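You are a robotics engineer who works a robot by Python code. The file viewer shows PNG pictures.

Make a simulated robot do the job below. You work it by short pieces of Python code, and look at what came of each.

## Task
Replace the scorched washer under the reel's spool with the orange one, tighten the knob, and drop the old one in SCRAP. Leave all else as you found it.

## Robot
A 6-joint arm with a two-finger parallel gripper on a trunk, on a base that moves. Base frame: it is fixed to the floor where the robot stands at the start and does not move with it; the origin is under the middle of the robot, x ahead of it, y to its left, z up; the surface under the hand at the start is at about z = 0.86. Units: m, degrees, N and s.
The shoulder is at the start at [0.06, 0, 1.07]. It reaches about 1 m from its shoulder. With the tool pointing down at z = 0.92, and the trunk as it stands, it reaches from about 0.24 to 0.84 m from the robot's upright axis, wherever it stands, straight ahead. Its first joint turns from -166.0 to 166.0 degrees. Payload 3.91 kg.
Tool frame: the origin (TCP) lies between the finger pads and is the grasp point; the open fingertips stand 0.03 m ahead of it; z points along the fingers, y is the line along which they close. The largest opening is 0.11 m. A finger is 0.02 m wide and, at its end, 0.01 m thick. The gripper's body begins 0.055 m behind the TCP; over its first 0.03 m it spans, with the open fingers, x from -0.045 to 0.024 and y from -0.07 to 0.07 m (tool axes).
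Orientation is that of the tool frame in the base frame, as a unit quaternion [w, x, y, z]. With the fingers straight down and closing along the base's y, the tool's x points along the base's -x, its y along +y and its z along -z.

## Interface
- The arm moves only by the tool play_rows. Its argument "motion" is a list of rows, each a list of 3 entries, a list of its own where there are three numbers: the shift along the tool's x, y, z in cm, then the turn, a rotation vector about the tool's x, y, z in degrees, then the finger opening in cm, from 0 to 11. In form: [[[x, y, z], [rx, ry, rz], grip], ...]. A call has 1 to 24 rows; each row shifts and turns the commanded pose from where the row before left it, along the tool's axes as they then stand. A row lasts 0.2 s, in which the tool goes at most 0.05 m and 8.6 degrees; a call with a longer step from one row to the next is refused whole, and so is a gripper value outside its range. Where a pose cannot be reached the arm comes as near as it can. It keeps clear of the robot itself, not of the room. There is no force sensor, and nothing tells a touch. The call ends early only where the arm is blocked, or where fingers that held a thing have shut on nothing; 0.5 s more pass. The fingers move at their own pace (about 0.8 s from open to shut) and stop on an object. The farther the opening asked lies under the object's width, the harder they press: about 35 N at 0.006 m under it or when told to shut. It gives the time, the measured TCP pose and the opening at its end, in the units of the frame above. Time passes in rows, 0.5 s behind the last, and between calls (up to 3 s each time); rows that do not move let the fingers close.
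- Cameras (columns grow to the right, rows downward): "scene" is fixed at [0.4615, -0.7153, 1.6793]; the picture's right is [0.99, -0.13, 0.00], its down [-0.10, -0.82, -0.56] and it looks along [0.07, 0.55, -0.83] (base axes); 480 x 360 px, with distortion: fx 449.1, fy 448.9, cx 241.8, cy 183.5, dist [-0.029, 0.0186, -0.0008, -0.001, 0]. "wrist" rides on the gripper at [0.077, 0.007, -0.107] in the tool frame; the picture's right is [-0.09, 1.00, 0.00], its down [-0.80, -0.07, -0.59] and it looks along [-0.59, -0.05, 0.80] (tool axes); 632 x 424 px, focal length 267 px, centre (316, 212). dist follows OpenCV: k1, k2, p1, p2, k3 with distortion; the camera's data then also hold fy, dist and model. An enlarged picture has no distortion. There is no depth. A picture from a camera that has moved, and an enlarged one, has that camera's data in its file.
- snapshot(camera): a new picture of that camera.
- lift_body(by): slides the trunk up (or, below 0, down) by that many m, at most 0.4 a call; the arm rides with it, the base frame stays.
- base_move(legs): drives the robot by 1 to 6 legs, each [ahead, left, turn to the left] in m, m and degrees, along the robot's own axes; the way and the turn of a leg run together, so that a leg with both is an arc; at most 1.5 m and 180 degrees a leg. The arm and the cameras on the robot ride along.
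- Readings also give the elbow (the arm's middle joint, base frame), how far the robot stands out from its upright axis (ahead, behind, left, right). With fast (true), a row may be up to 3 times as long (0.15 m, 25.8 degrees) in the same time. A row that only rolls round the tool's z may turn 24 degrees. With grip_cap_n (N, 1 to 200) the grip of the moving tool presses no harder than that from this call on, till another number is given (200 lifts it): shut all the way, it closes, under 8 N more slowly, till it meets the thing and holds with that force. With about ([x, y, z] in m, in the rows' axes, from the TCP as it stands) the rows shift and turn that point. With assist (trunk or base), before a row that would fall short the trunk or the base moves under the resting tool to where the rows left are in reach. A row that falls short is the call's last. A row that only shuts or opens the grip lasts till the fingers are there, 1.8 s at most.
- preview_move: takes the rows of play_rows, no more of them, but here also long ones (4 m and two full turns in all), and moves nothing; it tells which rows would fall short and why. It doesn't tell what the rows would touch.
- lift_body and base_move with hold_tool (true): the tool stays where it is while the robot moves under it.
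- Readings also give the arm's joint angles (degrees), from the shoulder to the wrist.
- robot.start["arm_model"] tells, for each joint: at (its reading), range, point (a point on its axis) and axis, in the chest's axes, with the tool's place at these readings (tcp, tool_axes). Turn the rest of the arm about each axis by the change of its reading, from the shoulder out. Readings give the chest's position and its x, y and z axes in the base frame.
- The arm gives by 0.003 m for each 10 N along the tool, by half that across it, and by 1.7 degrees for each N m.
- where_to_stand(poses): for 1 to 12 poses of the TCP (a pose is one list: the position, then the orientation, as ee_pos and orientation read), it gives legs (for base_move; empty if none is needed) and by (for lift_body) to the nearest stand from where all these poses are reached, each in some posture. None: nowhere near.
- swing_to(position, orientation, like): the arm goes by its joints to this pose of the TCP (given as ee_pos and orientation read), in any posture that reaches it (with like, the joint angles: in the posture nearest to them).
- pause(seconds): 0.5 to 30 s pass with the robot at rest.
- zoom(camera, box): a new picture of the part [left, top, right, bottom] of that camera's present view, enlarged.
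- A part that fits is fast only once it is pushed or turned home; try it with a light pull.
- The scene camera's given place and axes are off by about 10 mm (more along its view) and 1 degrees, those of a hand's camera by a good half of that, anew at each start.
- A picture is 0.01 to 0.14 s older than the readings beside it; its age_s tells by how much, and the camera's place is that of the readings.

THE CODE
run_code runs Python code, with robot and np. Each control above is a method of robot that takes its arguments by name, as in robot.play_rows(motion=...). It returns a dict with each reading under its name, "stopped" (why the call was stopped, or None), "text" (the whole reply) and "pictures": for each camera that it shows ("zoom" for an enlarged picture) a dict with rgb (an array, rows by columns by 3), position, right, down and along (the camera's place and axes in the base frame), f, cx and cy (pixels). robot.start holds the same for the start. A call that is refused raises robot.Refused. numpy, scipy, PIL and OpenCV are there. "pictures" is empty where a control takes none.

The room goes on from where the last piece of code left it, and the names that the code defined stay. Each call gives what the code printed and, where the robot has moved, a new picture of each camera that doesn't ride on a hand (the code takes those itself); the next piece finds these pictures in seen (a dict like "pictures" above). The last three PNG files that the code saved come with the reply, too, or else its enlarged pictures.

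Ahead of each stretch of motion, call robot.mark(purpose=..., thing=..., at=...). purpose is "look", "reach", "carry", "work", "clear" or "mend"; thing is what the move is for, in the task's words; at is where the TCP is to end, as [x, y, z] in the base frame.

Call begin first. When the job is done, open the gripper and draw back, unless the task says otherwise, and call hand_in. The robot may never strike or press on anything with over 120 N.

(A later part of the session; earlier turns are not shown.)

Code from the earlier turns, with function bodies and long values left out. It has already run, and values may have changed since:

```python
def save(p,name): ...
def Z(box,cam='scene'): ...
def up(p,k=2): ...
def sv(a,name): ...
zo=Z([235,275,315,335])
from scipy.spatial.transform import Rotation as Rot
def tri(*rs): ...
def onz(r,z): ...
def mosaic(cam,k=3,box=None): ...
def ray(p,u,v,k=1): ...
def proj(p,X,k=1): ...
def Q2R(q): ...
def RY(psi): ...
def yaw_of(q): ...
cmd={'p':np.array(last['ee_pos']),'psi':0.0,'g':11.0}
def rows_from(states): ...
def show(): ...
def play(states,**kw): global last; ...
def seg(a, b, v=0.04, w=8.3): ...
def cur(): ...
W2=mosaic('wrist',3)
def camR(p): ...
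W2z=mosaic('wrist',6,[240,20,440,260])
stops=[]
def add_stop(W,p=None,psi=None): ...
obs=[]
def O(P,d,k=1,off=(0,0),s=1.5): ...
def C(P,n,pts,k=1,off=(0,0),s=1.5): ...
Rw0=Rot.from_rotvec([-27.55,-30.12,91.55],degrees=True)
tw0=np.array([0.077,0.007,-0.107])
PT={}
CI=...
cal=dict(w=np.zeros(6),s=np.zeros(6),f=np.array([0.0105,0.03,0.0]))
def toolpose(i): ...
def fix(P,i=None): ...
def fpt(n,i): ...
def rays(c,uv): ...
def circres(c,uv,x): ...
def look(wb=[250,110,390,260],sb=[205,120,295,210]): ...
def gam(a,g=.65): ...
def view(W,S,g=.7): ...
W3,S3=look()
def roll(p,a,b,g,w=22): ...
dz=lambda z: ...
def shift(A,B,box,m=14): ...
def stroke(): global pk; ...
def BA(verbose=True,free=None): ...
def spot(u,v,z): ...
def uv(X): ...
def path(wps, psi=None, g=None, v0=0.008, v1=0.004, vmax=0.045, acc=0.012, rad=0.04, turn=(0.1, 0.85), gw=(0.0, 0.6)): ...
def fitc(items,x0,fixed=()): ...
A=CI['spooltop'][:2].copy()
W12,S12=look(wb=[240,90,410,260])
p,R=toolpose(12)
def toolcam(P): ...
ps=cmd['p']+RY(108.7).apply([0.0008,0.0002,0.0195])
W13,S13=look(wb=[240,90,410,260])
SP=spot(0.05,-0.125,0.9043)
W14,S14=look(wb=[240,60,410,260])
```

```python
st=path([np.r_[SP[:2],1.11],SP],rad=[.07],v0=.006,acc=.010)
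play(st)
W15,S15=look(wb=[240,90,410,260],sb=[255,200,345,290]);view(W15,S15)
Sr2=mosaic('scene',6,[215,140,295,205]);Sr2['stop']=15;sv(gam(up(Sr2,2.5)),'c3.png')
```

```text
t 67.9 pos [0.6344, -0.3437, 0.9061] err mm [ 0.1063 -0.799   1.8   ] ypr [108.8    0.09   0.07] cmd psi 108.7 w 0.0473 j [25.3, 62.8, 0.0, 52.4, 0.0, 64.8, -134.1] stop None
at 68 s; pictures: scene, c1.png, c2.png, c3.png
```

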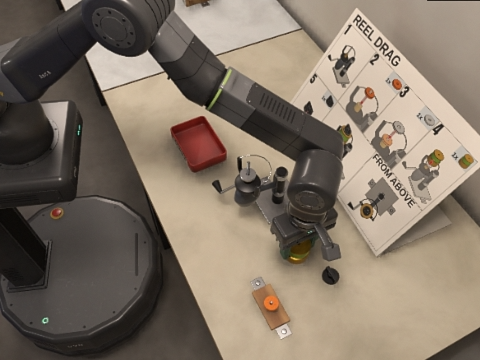

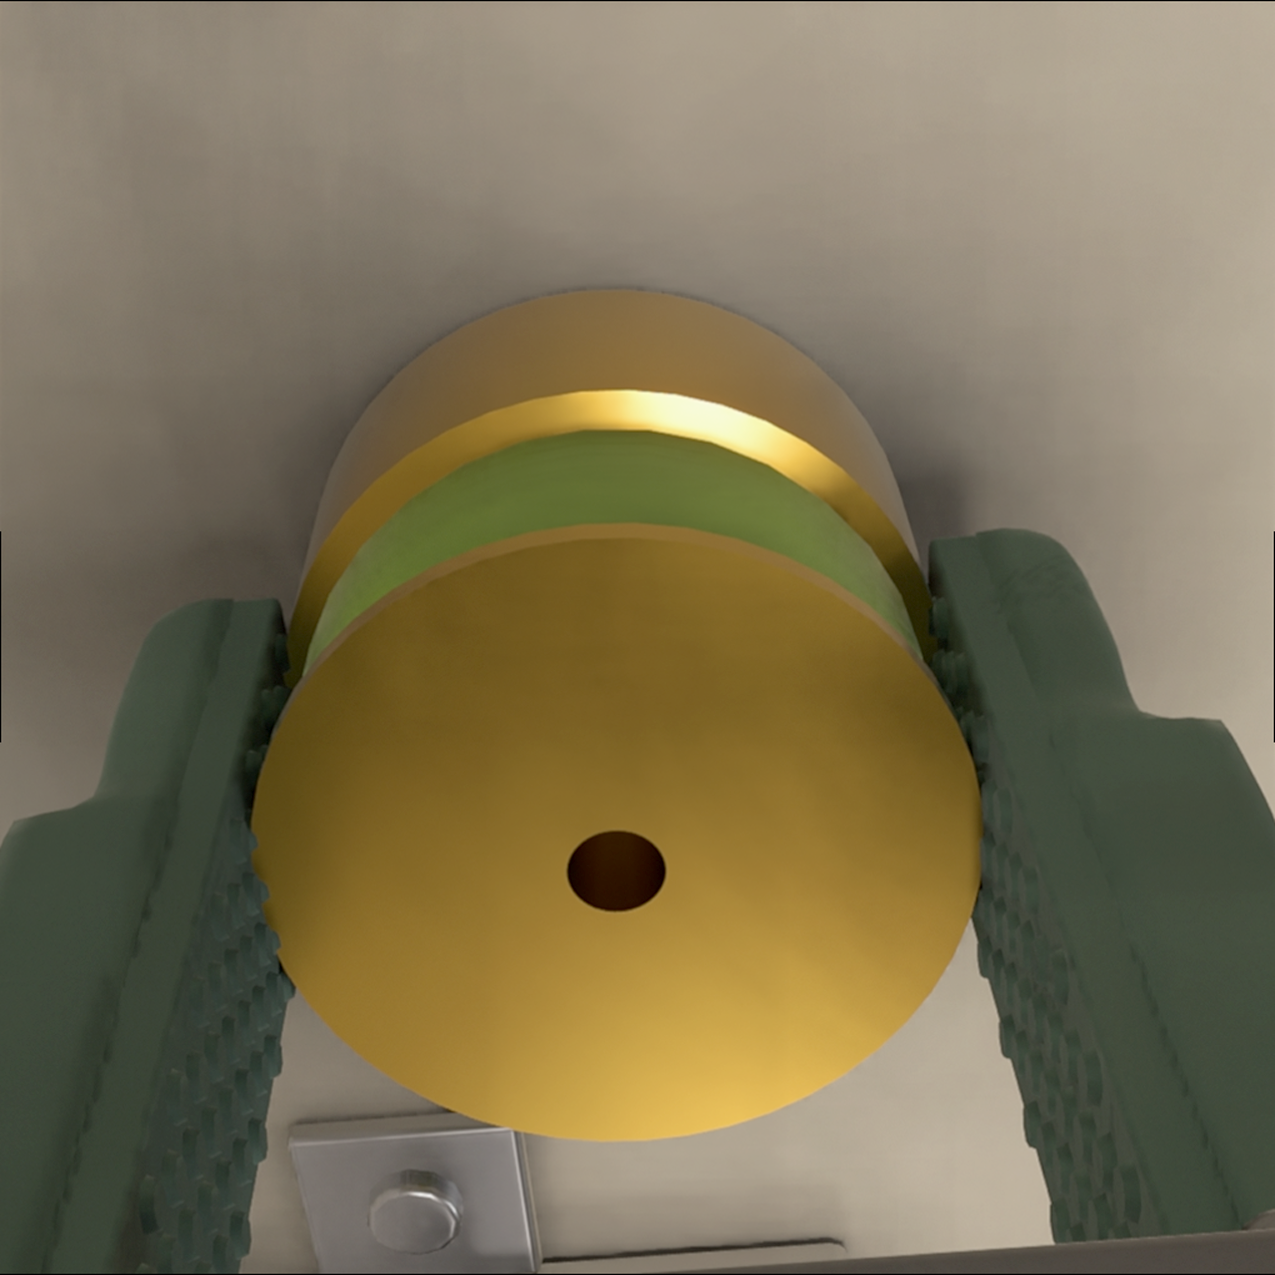

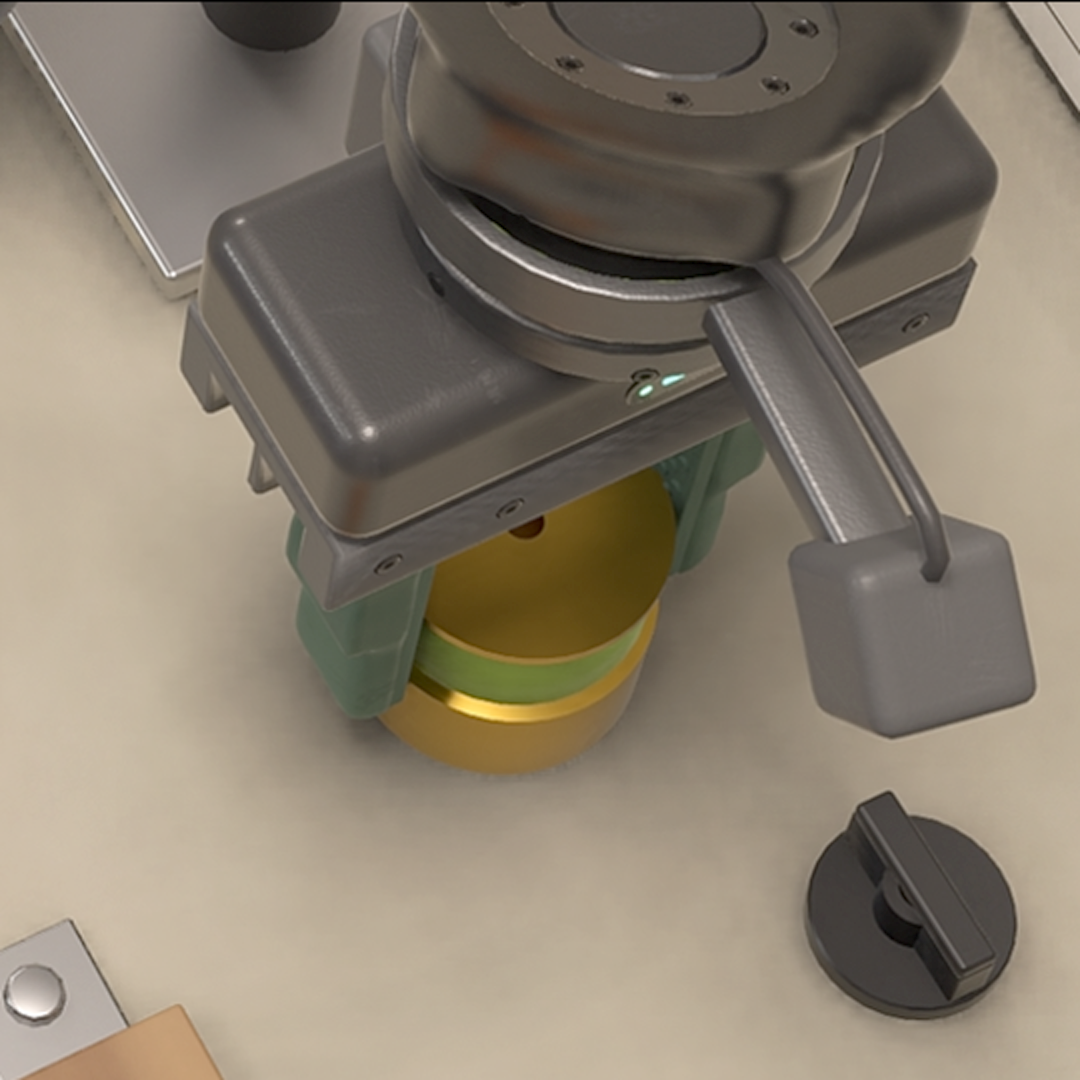

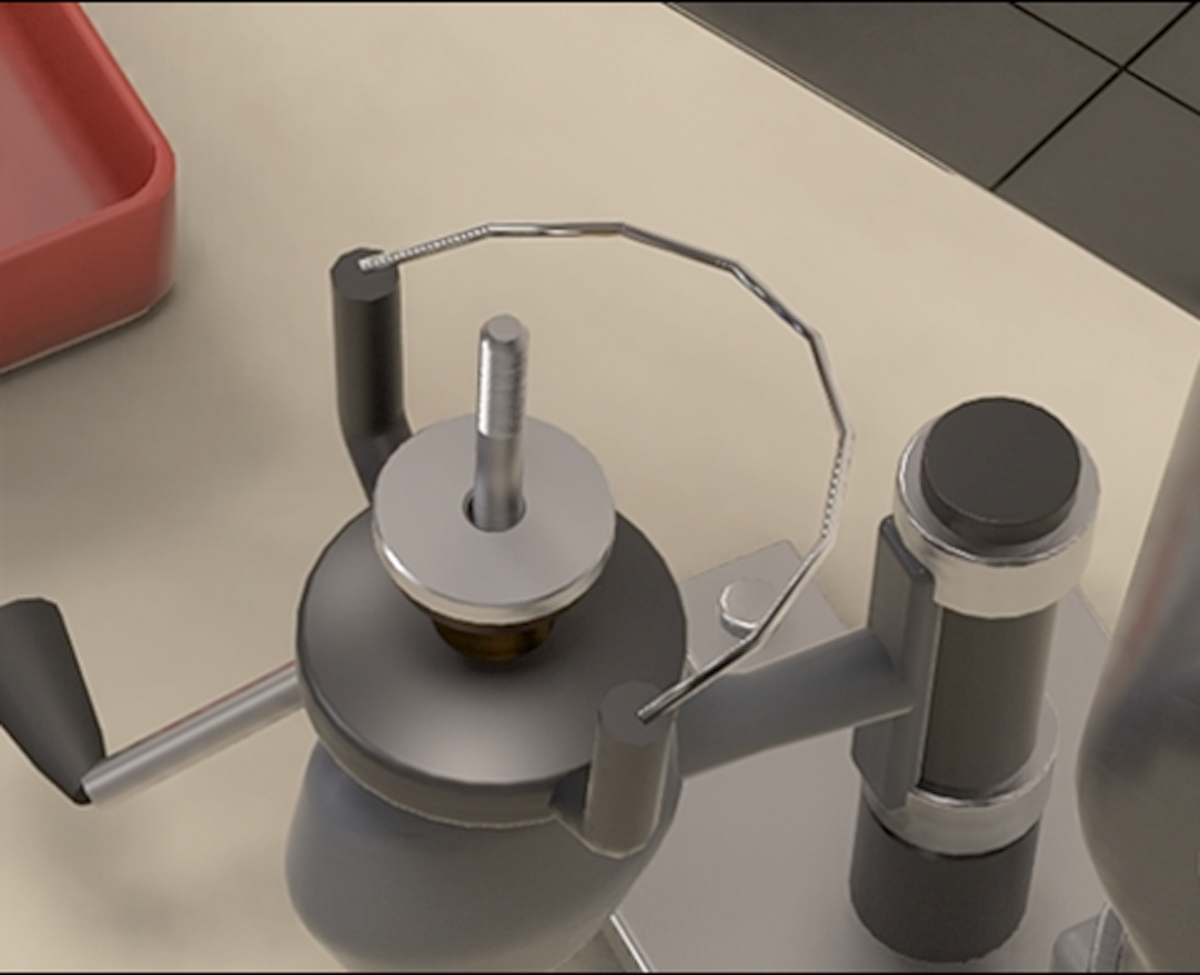

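```python
O(W13,{'b8':(558,212),'b7':(302,288),'b6':(110,440),'b5':(18,627),'sA':(133,594),'tip':(619,987)},k=1.25,s=2.5)
O(W12,{'b6':(160,325)},k=1.25,s=2.5)
O(S13,{'T0':(311,498),'T1':(446,445),'T3':(343,168),'T4':(560,253),'T5':(901,272)},k=2,s=1);O(S12,{'T5':(910,177)},k=2,s=1)
O(W14,{'b8':(549,224),'b7':(368,281),'b6':(226,393),'b5':(156,540),'b4':(156,685),'b3':(220,808),'sA':(190,654)},k=1.25,s=2.5)
O(S14,{'T0':(306,186),'T1':(453,131)},k=2,s=1)
O(S15,{'T0':(388,565),'T1':(511,509),'T5':(916,324),'T3':(436,285)},k=2,s=1);O(W15,{'sB':(413,1218)},k=1.25,s=3)
O(Sr2,{'tip':(504,328),'b0':(362,265),'b1':(490,230),'b2':(622,228),'b3':(733,266),'b4':(814,339),'b8':(643,717)},k=2.5,s=1)
obs[:]=[o for o in obs if o[1]!='T2']
PT['T5']=PT['T0']*[1,-1,1]
O(W2,{'T0':(1533,816),'T1':(1270,833),'T5':(434,885)},s=4)
BA()
print(PT['T0'],PT['T1'],PT['T5'],PT['tip'])
ax=(np.r_[CI['spooltop'][:2],0],np.array([0,0,1.]))
print(tri(ray(fix(Sr2),498,510,2.5),ax))
st_top,e=fitc([(Sr2,[(374,512),(616,515),(470,415),(495,604),(410,443),(580,443)],2.5),(W14,[(590,468),(462,550),(715,528)],1.25)],[*A,1.005,.015]);print(st_top,e)
print('steel bottom',fitc([(Sr2,[(495,624)],2.5)],st_top,(0,1,3)),fitc([(W14,[(590,452)],1.25)],st_top,(0,1,3)))
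print('scorched bottom',fitc([(Sr2,[(495,629)],2.5)],[*A,1,.0135],(0,1,3)))
print('hole',fitc([(Sr2,[(464,508),(526,508),(495,532)],2.5)],[*st_top[:3],.004],(2,)))
print('collar',fitc([(Sr2,[(495,660),(435,618),(555,618)],2.5)],[*A,.99,.007],(0,1)))
print('rotor top',fitc([(Sr2,[(495,788),(297,630),(687,630)],2.5),(W14,[(585,290),(368,500),(800,495)],1.25)],[*A,.985,.025],(0,1)))
print('orange bottom',fitc([(W2z,[(348,1247)],1)],CI['orange'],(0,1,3)),fitc([(zo,[(435,426)],2)],CI['orange'],(0,1,3)))
```

```text
res scene 12 F-- [-0.9969  2.998 ]
cres wrist 12 spooltop [-1.  -0.2 -0.9  1.4  5.2  1.1  7.4  1.5]
cost 102.46710697328827 767 216
{'w': array([-0.0008, -0.0034, -0.0003, -0.0042,  0.011 ,  0.0069]), 's': array([-0.0001,  0.0012,  0.0053,  0.0025, -0.0154, -0.0073]), 'f': array([0.0093, 0.03  , 0.0008]), 'o': array([-0.0002,  0.    ,  0.0004])}
0 [0.4867 0.1377 1.184 ] [0.1 0.4 0.7] [-0.06 -0.05  0.02]
1 [ 0.5183 -0.0802  1.1663] [-1.7 -0.2  1.3] [0.02 0.11 0.06]
2 [ 0.5419 -0.2358  1.1053] [-1.1 -0.8  0.3] [ 0.28 -0.08  0.15]
3 [ 0.5474 -0.2397  1.0688] [-0.6  0.4  0.5] [-0.02  0.25 -0.07]
4 [ 0.547  -0.2408  1.0699] [-0.7  0.3  1.9] [-0.11 -0.19 -0.09]
5 [ 0.5467 -0.2405  1.0702] [-1.   0.6 -0.8] [ 0.21  0.19 -0.05]
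6 [ 0.5475 -0.2411  1.0711] [-0.2 -0.  -0.6] [ 0.03 -0.09 -0.15]
7 [ 0.5475 -0.2411  1.071 ] [ 0.1 -0.1 -1.7] [0.19 0.09 0.06]
8 [ 0.548  -0.2412  1.0721] [ 0.9 -0.4 -1.4] [-0.16  0.07  0.14]
9 [ 0.5478 -0.2401  1.0724] [ 1.1  0.4 -1.6] [-0.16 -0.01 -0.  ]
10 [ 0.5474 -0.2412  1.0765] [ 0.9 -0.8  1.3] [ 0.17 -0.32  0.13]
11 [ 0.6919 -0.4027  0.8977] [0.4 0.2 1.2] [-0.07  0.04  0.1 ]
12 [ 0.5469 -0.2397  1.0545] [0.  0.9 0.5] [0.2  0.05 0.12]
13 [ 0.5468 -0.2411  1.0359] [-0.1  0.2  1.4] [0.22 0.2  0.14]
14 [ 0.5464 -0.2416  1.1012] [-0.5 -0.2  0.7] [0.11 0.33 0.08]
15 [ 0.6339 -0.3431  0.9063] [-0.3 -0.2  2. ] [0.1  0.11 0.13]
disc [ 0.547  -0.2407  1.0365  0.0168]
orange [ 0.5644 -0.4454  0.8812  0.0135]
spooltop [ 0.547  -0.2406  1.032   0.0244]
[ 0.0222  0.0458 -0.0636] [ 0.0223  0.0252 -0.0635] [ 0.0223 -0.046  -0.0634] [ 0.5469 -0.2403  1.0439]
(array([ 0.547 , -0.2406,  1.0069]), [0.0001, 0.0001])
[ 0.5465 -0.2411  1.0082  0.0146] 1.29
steel bottom (array([ 0.5465, -0.2411,  1.0041,  0.0146]), 0.0) (array([ 0.5465, -0.2411,  0.909 ,  0.0146]), 0.0)
scorched bottom (array([ 0.5469, -0.2405,  1.0005,  0.0135]), 0.0)
hole (array([ 0.5466, -0.241 ,  1.0082,  0.0038]), 0.0)
collar (array([ 0.5469, -0.2405,  0.9853,  0.0078]), 1.12)
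rotor top (array([ 0.5469, -0.2405,  0.9811,  0.0248]), 1.48)
orange bottom (array([ 0.5644, -0.4454,  0.8775,  0.0135]), 0.0) (array([ 0.5644, -0.4454,  0.877 ,  0.0135]), 0.0)
at 68 s; pictures: none, as the robot has not moved
```

```python
A=np.array([0.5470,-0.2405])
robot.mark(purpose='clear',thing='spool',at=list(SP+dz(.05)))
play([(SP,108.7,6.2)])
robot.mark(purpose='reach',thing='steel washer',at=[*A,1.034])
st=path([np.r_[SP[:2],1.095],np.r_[A,1.105],np.r_[A+[0.0001,-0.0004],1.0345]],g=3.8,rad=[.06,.035],gw=(.25,.6))
print(len(st));play(st)
W16,S16=look();view(W16,S16)
```

```text
t 68.8 pos [0.6346, -0.3428, 0.9031] err mm [ 0.3063  0.101  -1.2   ] ypr [108.8    0.19   0.13] cmd psi 108.7 w 0.0616 j [25.3, 63.0, 0.0, 52.5, 0.1, 64.6, -134.1] stop None
12
t 71.6 pos [0.5464, -0.2423, 1.0358] err mm [-0.7 -1.4  1.3] ypr [108.71   0.03   0.16] cmd psi 108.7 w 0.0392 j [19.5, 38.9, 0.0, 75.7, 0.1, 65.4, -128.3] stop None
at 72 s; pictures: scene, c1.png, c2.png
```

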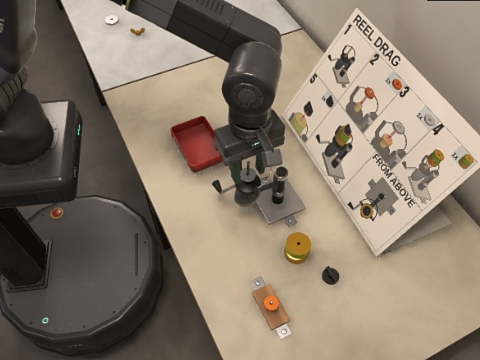

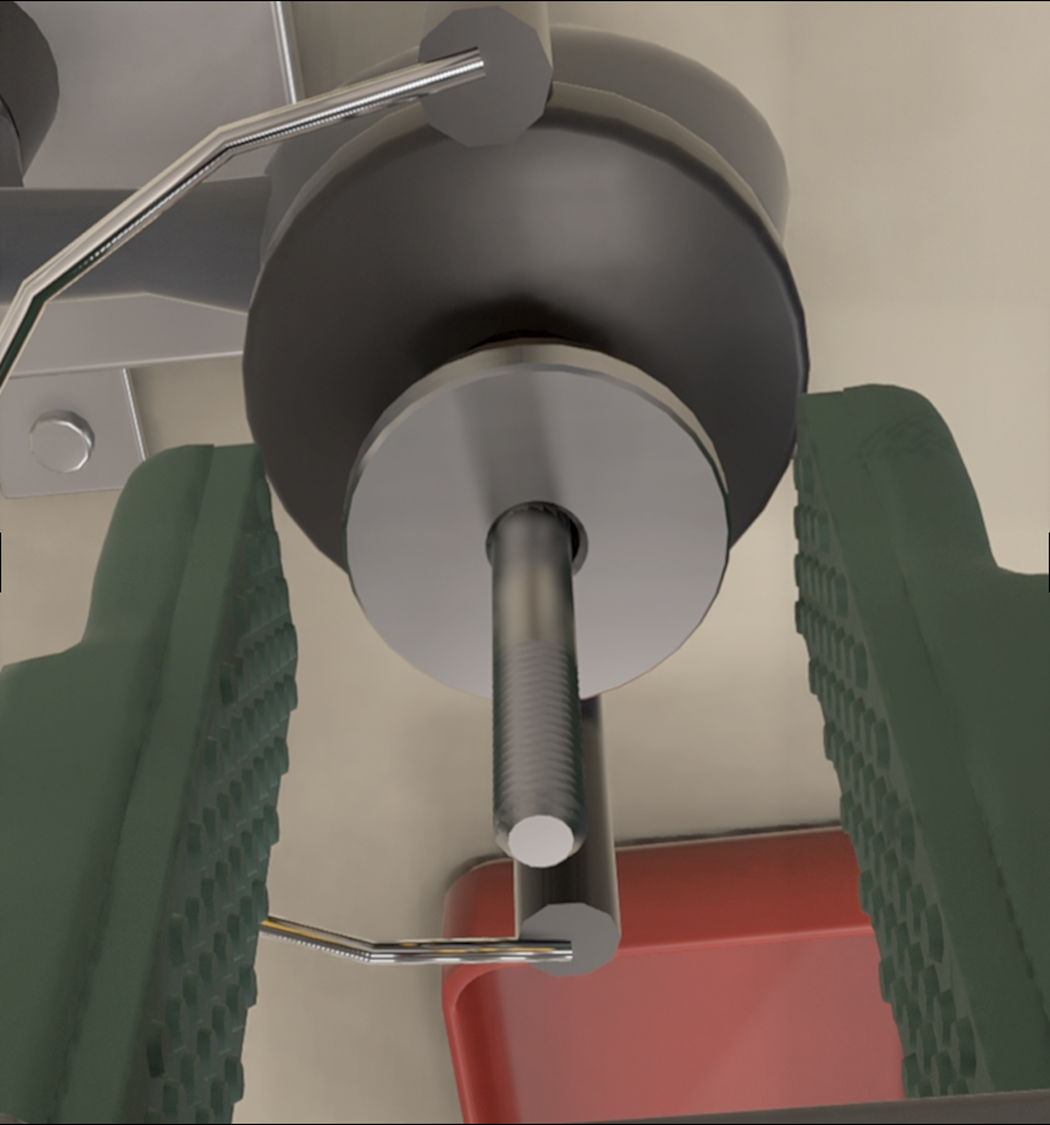

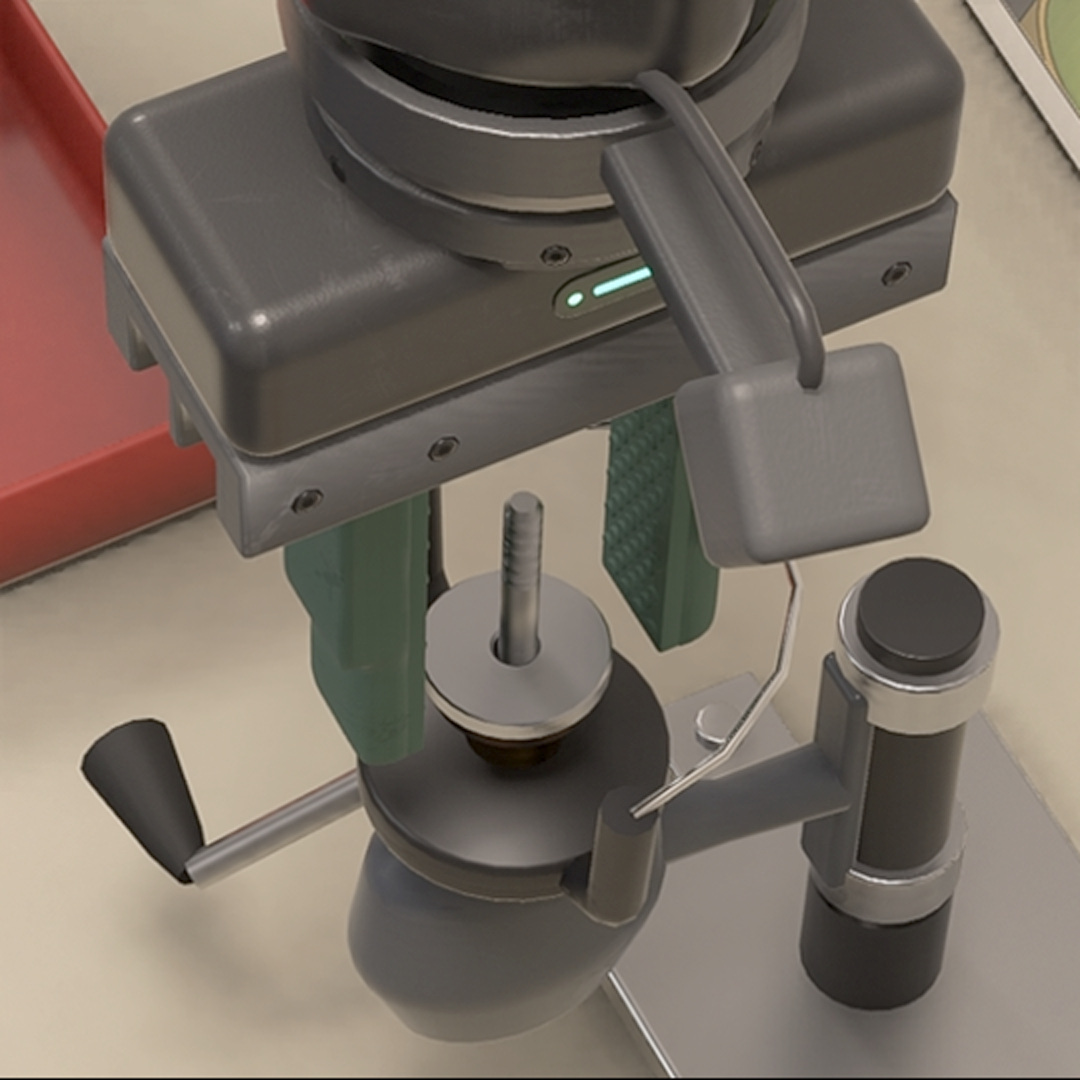

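```python
stops[16]['w']=.0385
O(W16,{'b8':(483,62),'b7':(224,140),'b6':(33,292),'sA':(60,444),'tip':(541,841),'b0':(572,951),'b1':(370,951),'F+-':(257,444),'F++':(801,394)},k=1.25,s=2.5)
O(S16,{'T0':(307,501),'T1':(442,448),'T3':(338,170),'T4':(555,255),'T5':(897,273),'F+-':(663,651),'F--':(604,562)},k=2,s=1)
C(W16,'steel',[(530,371),(348,540),(727,530),(490,697),(600,693),(405,413),(660,408),(390,640),(690,635)],k=1.25,s=2.5)
C(Sr2,'steel',[(376,512),(615,515),(470,415),(495,601),(410,443),(580,443)],k=2.5,s=1)
BA(False)
p,R=toolpose(16);print(p,stops[16]['d'],CI['steel'],R.inv().apply(CI['steel'][:3]-p),R.inv().apply(PT['tip']-p),PT['tip'])
x=CI['steel']+[0,0,0,.0003]
print('steel bottom',fitc([(Sr2,[(495,624)],2.5)],x,(0,1,3)),fitc([(W16,[(530,343)],1.25)],x,(0,1,3)))
```

```text
Traceback (most recent call last):
  File "code31", line 7, in <module>
    BA(False)
    ~~^^^^^^^
  File "code19", line 19, in BA
    x0=np.concatenate([cal['w'],cal['s'],cal['f'],cal.get('o',np.zeros(3))]+[s.get('d',np.zeros(6)) for s in stops]+[PT[n] for n in names]+[CI[n] for n in cn])
                                                                                                                                            ~~^^^
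KeyError: 'steel'
at 72 s; pictures: none, as the robot has not moved
```

```python
CI['steel']=st_top.copy()
BA(False)
p,R=toolpose(16);print(p,stops[16]['d'],CI['steel'],R.inv().apply(CI['steel'][:3]-p),R.inv().apply(PT['tip']-p),PT['tip'])
x=CI['steel']+[0,0,0,.0003]
print('steel bottom',fitc([(Sr2,[(495,624)],2.5)],x,(0,1,3)),fitc([(W16,[(530,343)],1.25)],x,(0,1,3)))
```

```text
res scene 12 F-- [-0.8077  2.5161]
res wrist 16 F++ [-4.7053  1.1467]
res scene 16 F+- [-1.8161  1.12  ]
cres wrist 12 spooltop [-1.  -0.2 -0.7  1.5  5.2  1.2  7.5  1.7]
[ 0.5466 -0.2411  1.0355] [-0.0005 -0.0002  0.001   0.0032 -0.0003  0.0015] [ 0.5467 -0.2414  1.0086  0.0145] [0.0003 0.0001 0.0269] [-0.0006 -0.0005 -0.0085] [ 0.5469 -0.2404  1.044 ]
steel bottom (array([ 0.5467, -0.2414,  1.0046,  0.0148]), 0.0) (array([ 0.5467, -0.2414,  1.0047,  0.0148]), 0.0)
at 72 s; pictures: none, as the robot has not moved
```

```python
pw=cmd['p']+RY(108.7).apply([-0.0001,-0.0004,0.0008])
play([(pw,108.7,3.8),(pw,108.7,0)],grip_cap_n=20)
ST=spot(-0.025,-0.115,0.8895)
robot.mark(purpose='carry',thing='steel washer',at=list(ST))
play(path([pw+dz(.047)+RY(108.7).apply([-.0003,0,0])],v0=.003,v1=.008,vmax=.012,acc=.004))
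W17,S17=look(wb=[240,70,400,230]);view(W17,S17)
```

```text
t 73.2 pos [0.5466, -0.241, 1.0352] err mm [-0.8468 -0.323   1.5   ] ypr [108.81  -0.29   0.21] cmd psi 108.7 w 0.0283 j [19.5, 38.9, 0.0, 75.8, 0.3, 65.2, -128.4] stop None
t 74.9 pos [0.5466, -0.2407, 1.0814] err mm [-0.7506 -0.3071  0.7   ] ypr [108.81  -0.2    0.28] cmd psi 108.7 w 0.0282 j [19.5, 35.9, 0.0, 72.4, 0.3, 71.6, -128.4] stop None
at 75 s; pictures: scene, c1.png, c2.png
```

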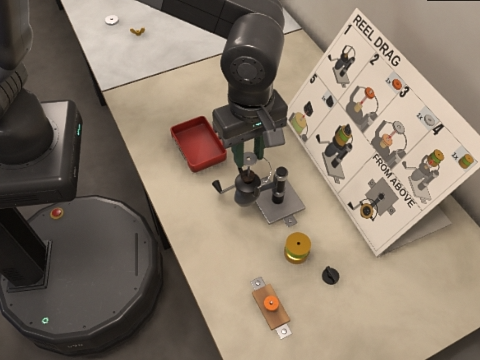

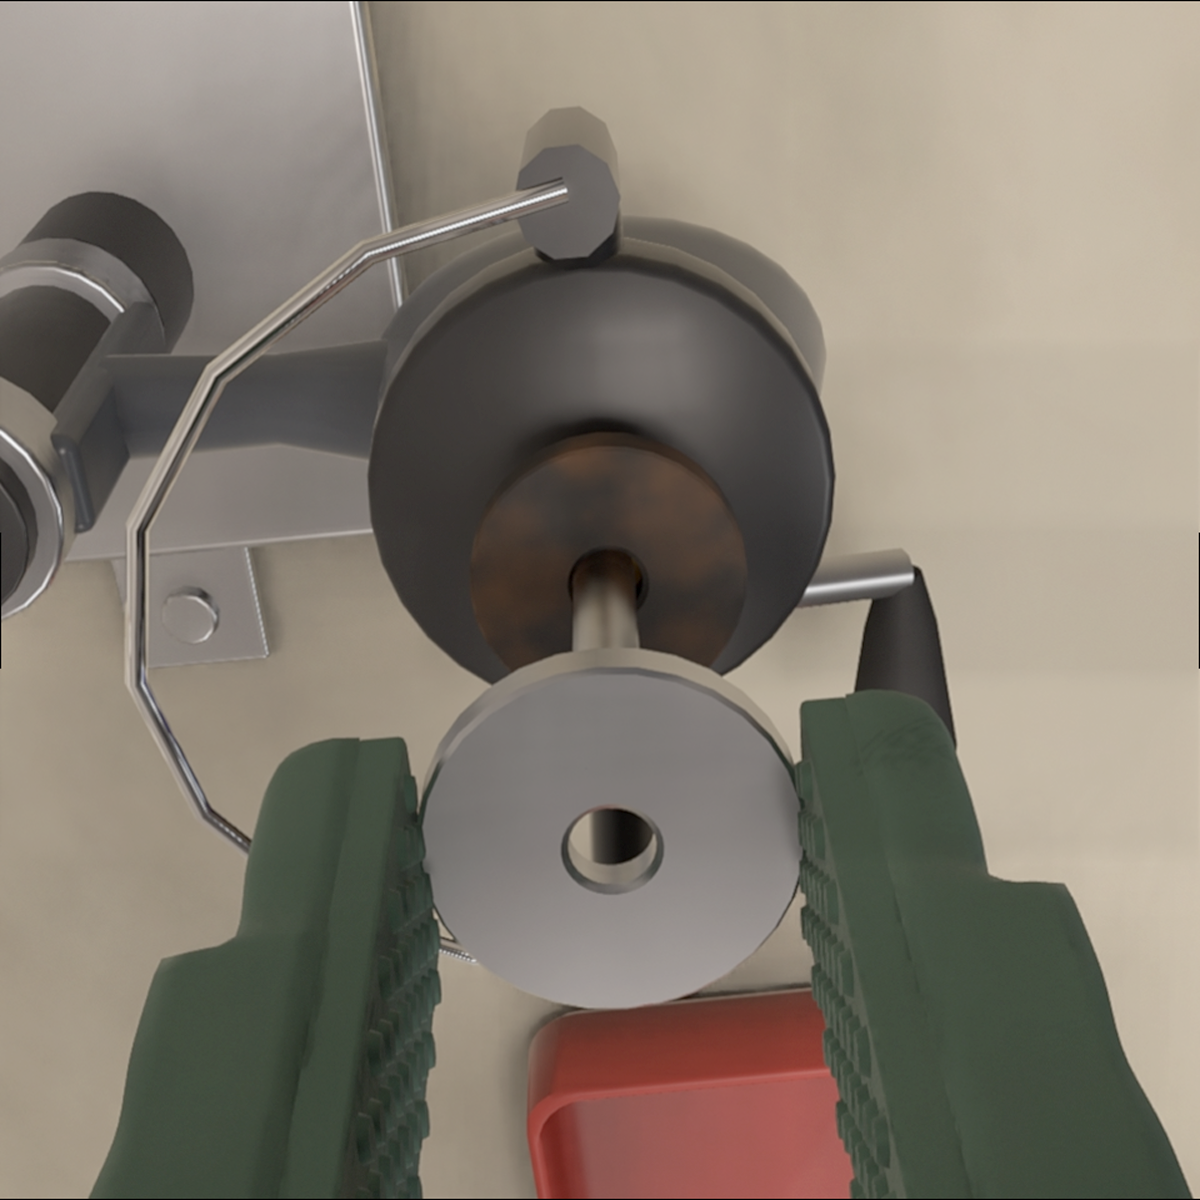

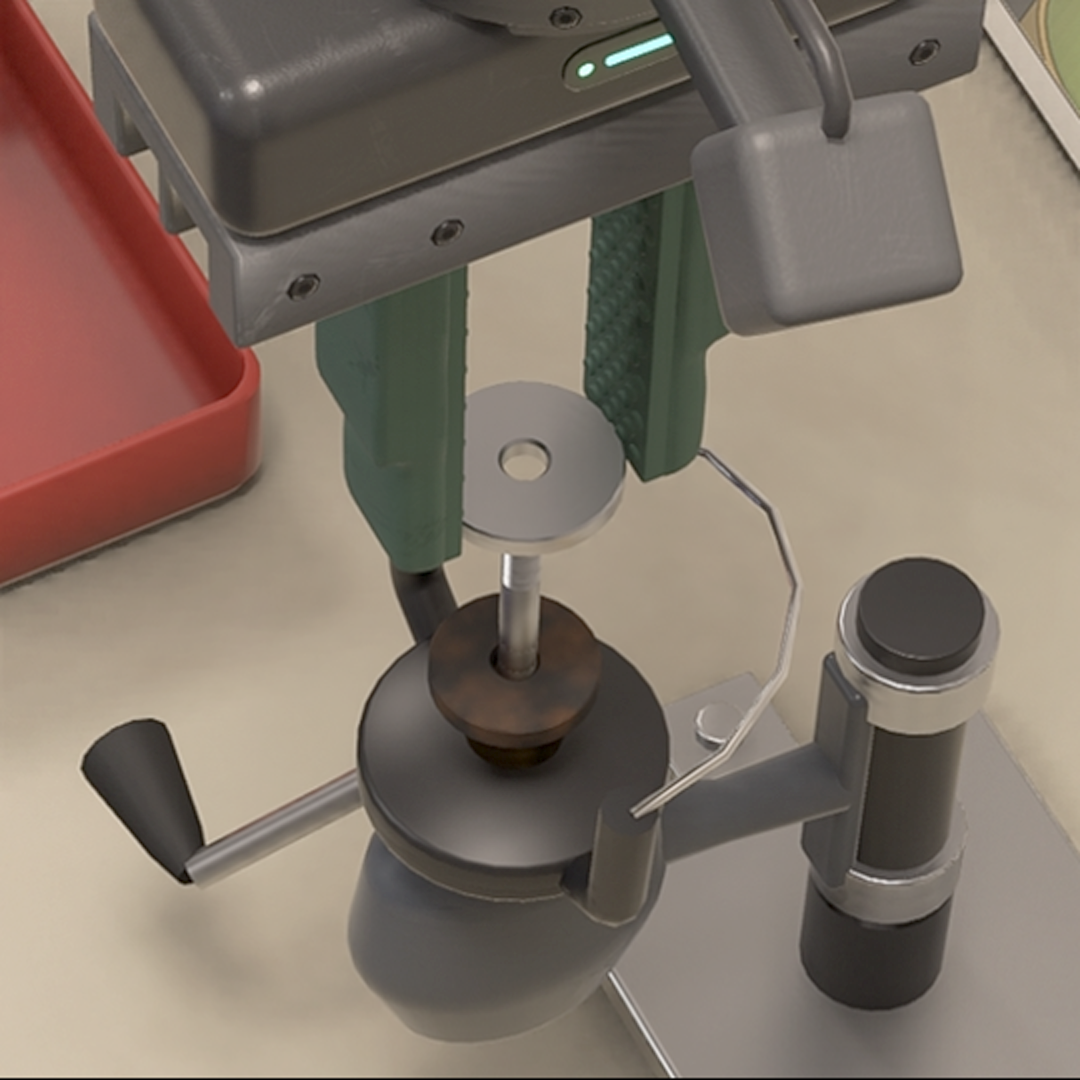

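```python
print(fitc([(toolcam(W17),[(605,674),(422,845),(803,840),(612,1009),(470,728),(745,720),(470,950),(760,948)],1.25)],[0,0,.027,.0145],(3,)))
play(path([np.r_[ST[:2],1.098],ST],rad=[.06],v0=.008,acc=.010,v1=.003))
W18,S18=look(sb=[215,205,305,295]);view(W18,S18)
Sr3=mosaic('scene',6,[215,140,295,205]);Sr3['stop']=18;sv(gam(up(Sr3,2.5)),'c3.png')
```

```text
(array([0.0005, 0.0001, 0.0257, 0.0145]), 1.36)
t 77.7 pos [0.5591, -0.357, 0.8909] err mm [-1.0902  0.4445  1.4   ] ypr [108.8   -0.03  -0.16] cmd psi 108.7 w 0.0282 j [29.4, 58.0, 0.0, 66.2, -0.1, 55.5, -138.1] stop None
at 78 s; pictures: scene, c1.png, c2.png, c3.png
```

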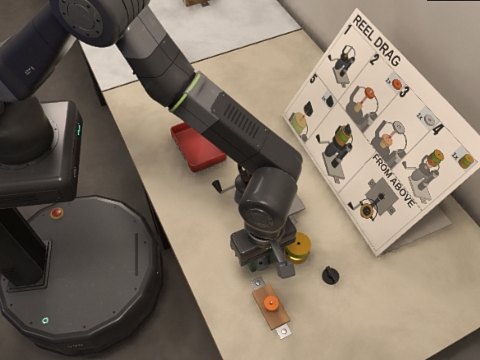

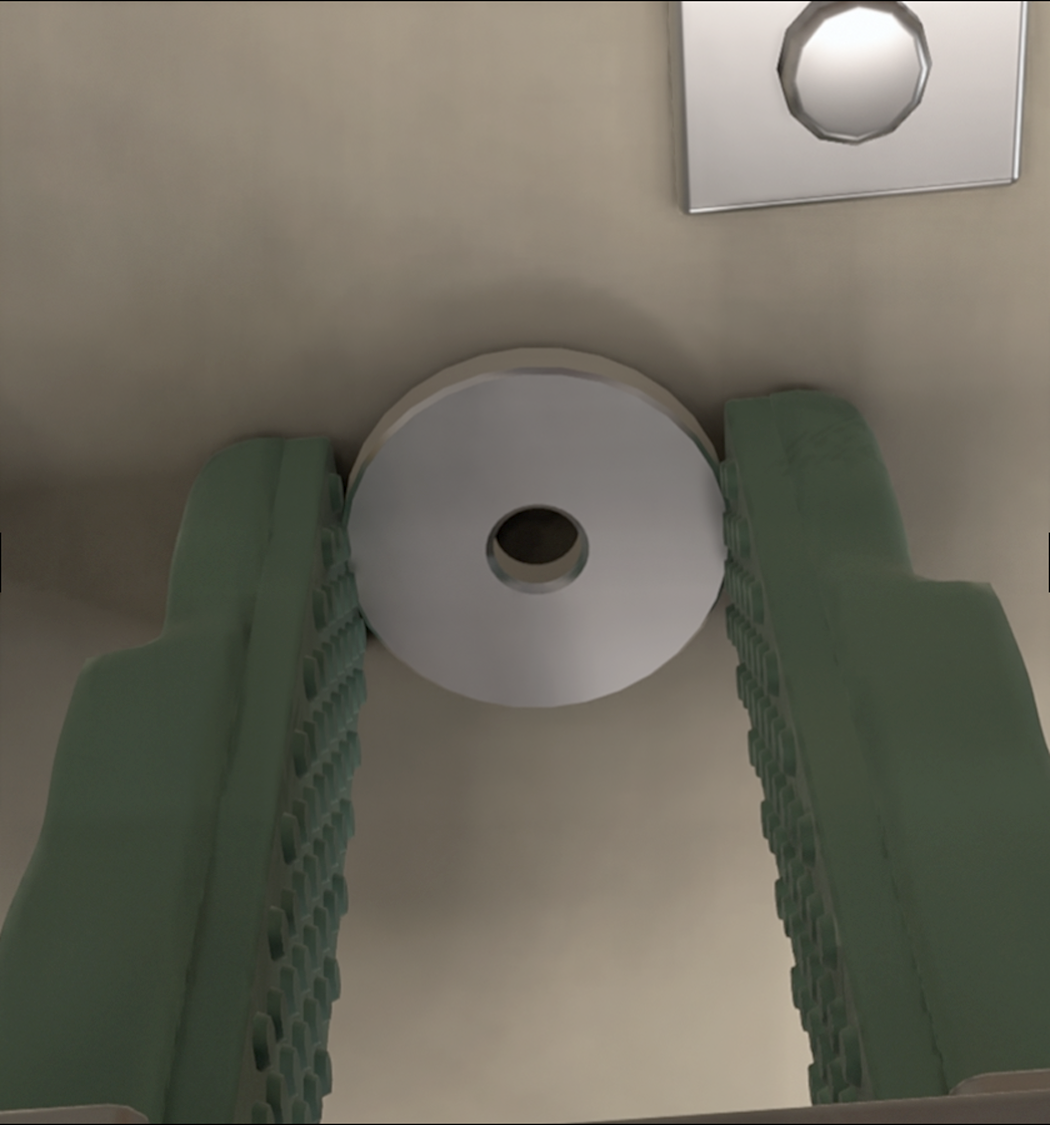

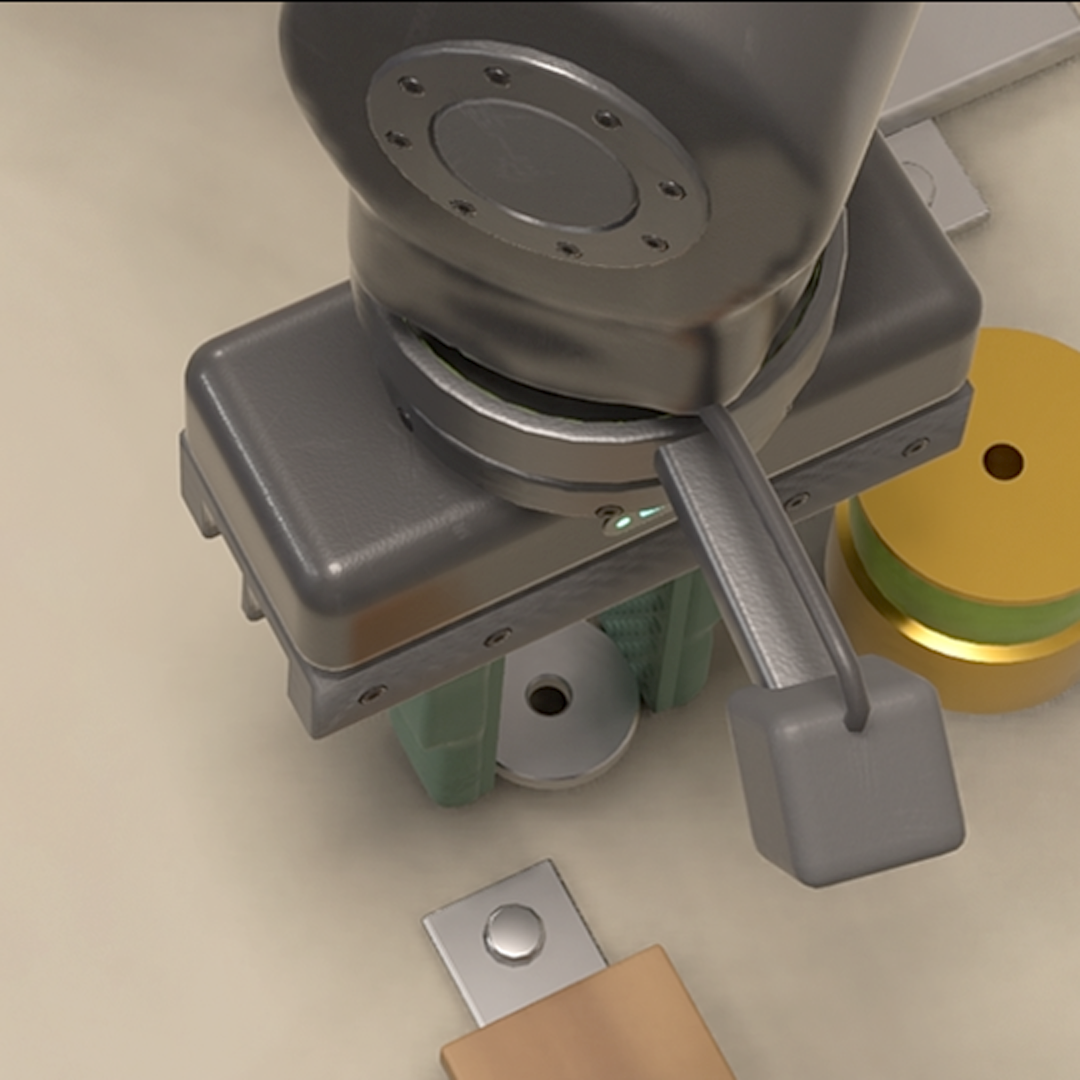

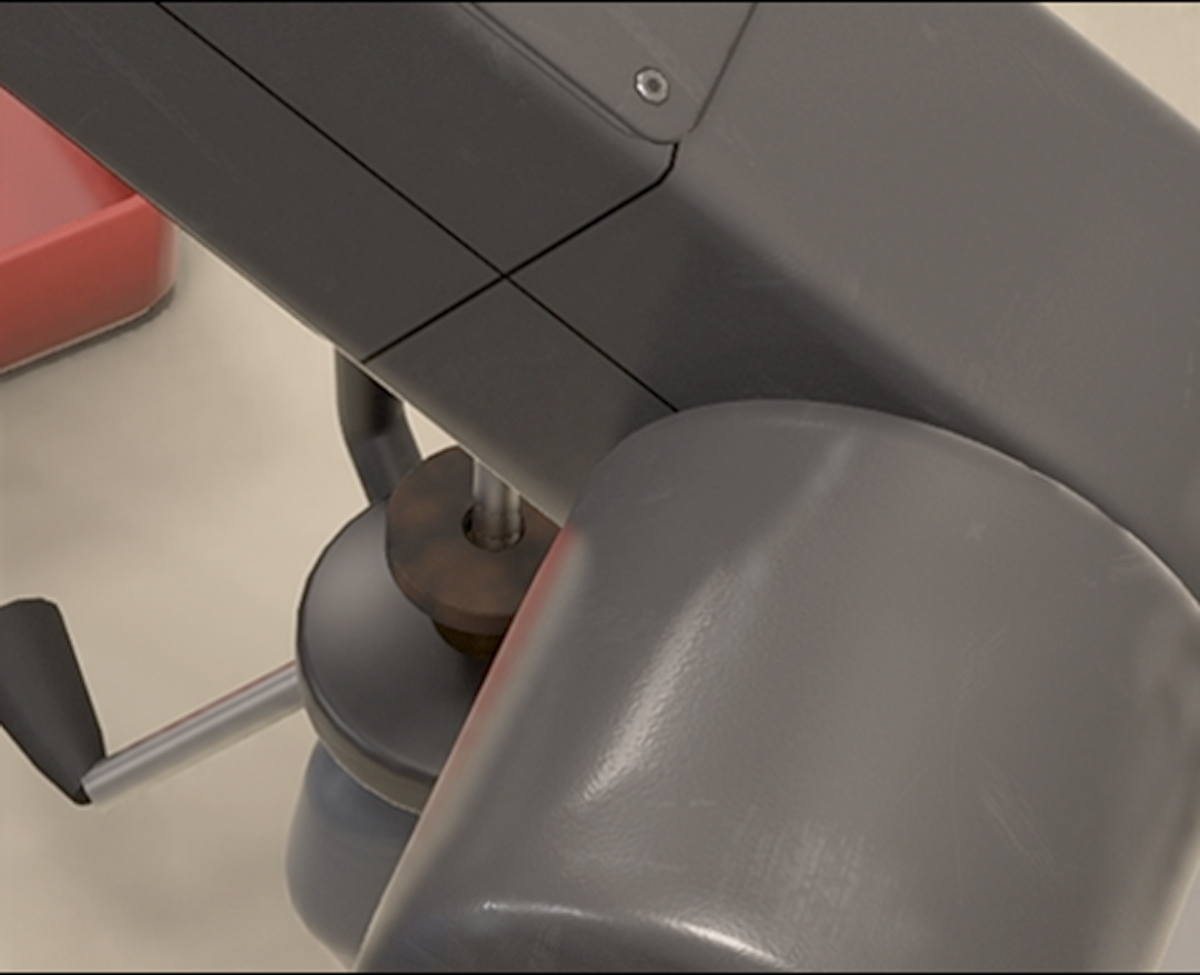

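```python
robot.mark(purpose='clear',thing='steel washer',at=list(ST+dz(.03)))
play([(ST+dz(.0004),108.7,3.6),(ST+dz(.0004),108.7,3.6)])
pw2=pw-dz(.004)+[-0.0002,0,0]
robot.mark(purpose='reach',thing='scorched washer',at=list(pw2))
st=path([np.r_[ST[:2],1.095],np.r_[pw2[:2],1.105],pw2],rad=[.06,.035])
print(len(st));play(st)
W19,S19=look();view(W19,S19)
```

```text
t 78.6 pos [0.5601, -0.3585, 0.8899] err mm [-0.0902 -1.0555  0.    ] ypr [108.8   0.   -0. ] cmd psi 108.7 w 0.0361 j [29.5, 58.1, 0.0, 66.0, -0.1, 55.7, -138.2] stop None
12
t 81.5 pos [0.5462, -0.2399, 1.0296] err mm [-1.0468  0.777  -0.1   ] ypr [108.8   0.   -0. ] cmd psi 108.7 w 0.0361 j [19.3, 39.2, 0.0, 76.2, -0.1, 64.5, -128.1] stop None
at 81 s; pictures: scene, c1.png, c2.png
```

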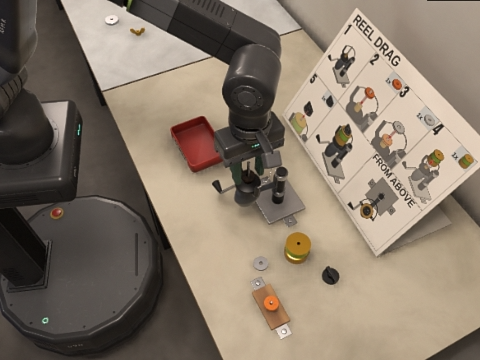

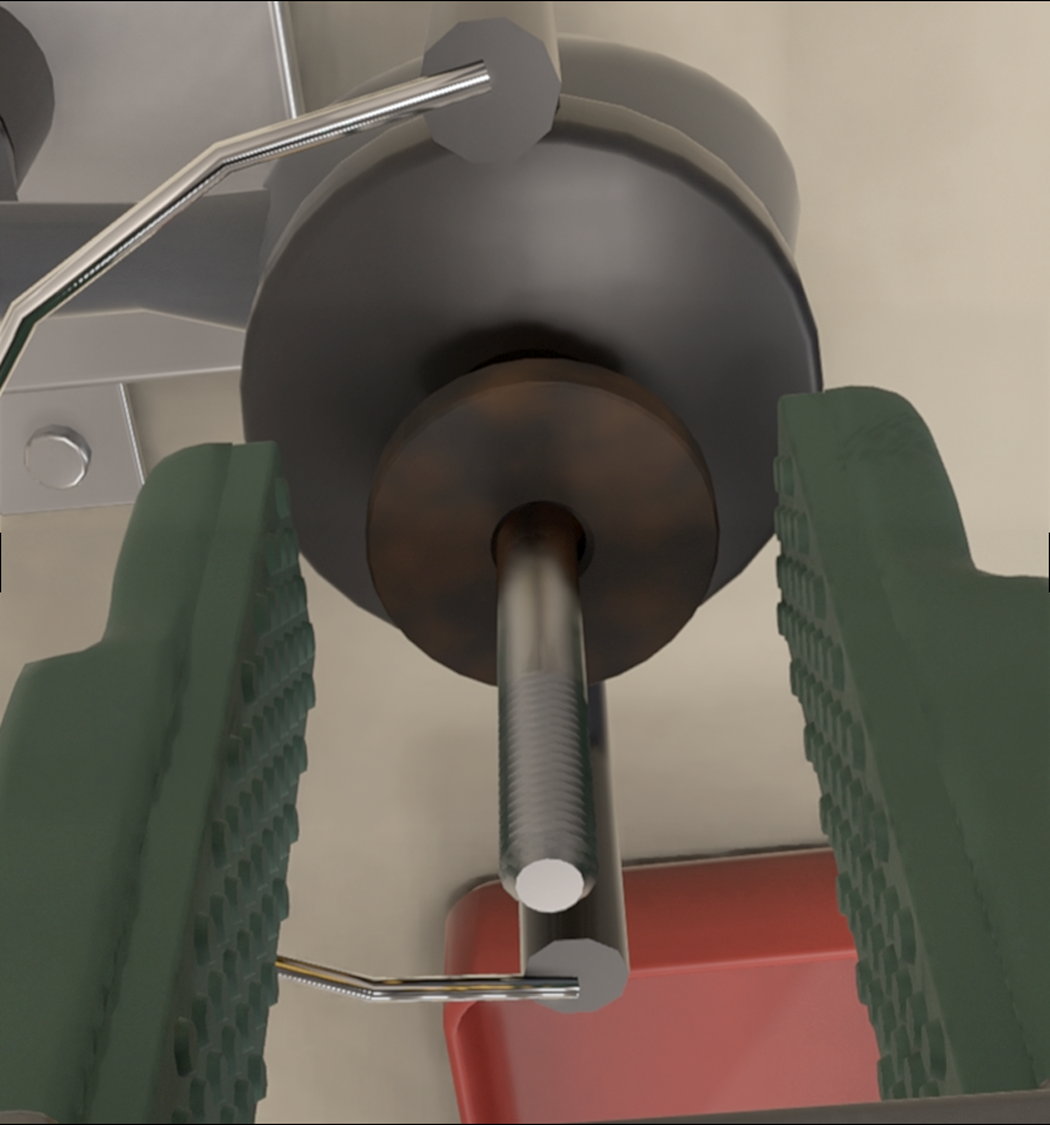

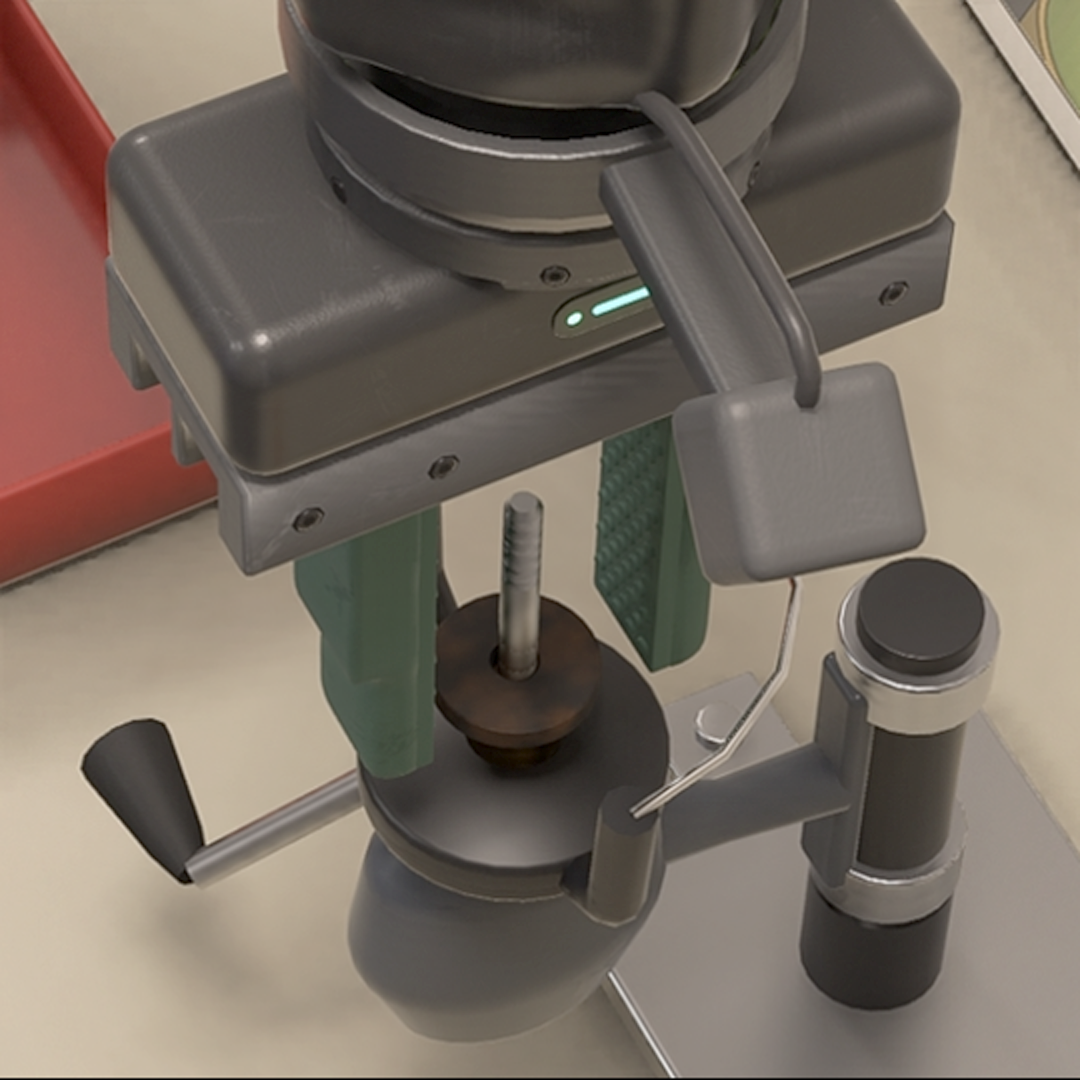

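```python
print(fitc([(toolcam(W19),[(540,381),(367,535),(718,530),(500,685),(600,681),(402,628),(685,624)],1.25)],[0,0,.027,.0135],(3,)))
play([(pw2,108.7,0)])
SC=spot(-0.10,-0.115,0.8897)
robot.mark(purpose='carry',thing='scorched washer',at=list(SC))
st=[(pw2+dz(z),108.7,0) for z in (.004,.012,.023,.035,.047)]
c0=cmd['p'].copy();cmd['p']=st[-1][0]
st+=path([pw2+dz(.075),np.r_[SC[:2],1.09],SC],rad=[.02,.06],v0=.012,acc=.010,v1=.003);cmd['p']=c0
print(len(st));play(st)
W20,S20=look(sb=[180,220,270,310]);view(W20,S20)
Sr3=mosaic('scene',6,[215,140,295,205]);Sr3['stop']=20;sv(gam(up(Sr3,2.5)),'c3.png')
```

```text
(array([-0.    ,  0.0005,  0.0277,  0.0135]), 0.44)
t 83.1 pos [0.5462, -0.2403, 1.0293] err mm [-1.0468  0.377  -0.4   ] ypr [108.8    0.35   0.11] cmd psi 108.7 w 0.0257 j [19.4, 39.4, 0.0, 75.7, 0.0, 65.1, -128.2] stop None
18
t 87.4 pos [0.4896, -0.382, 0.8915] err mm [ 0.4505 -0.5095  1.8   ] ypr [108.8    0.19   0.13] cmd psi 108.7 w 0.0255 j [35.0, 54.3, 0.0, 74.6, -0.1, 51.3, -143.8] stop None
at 87 s; pictures: scene, c1.png, c2.png, c3.png
```

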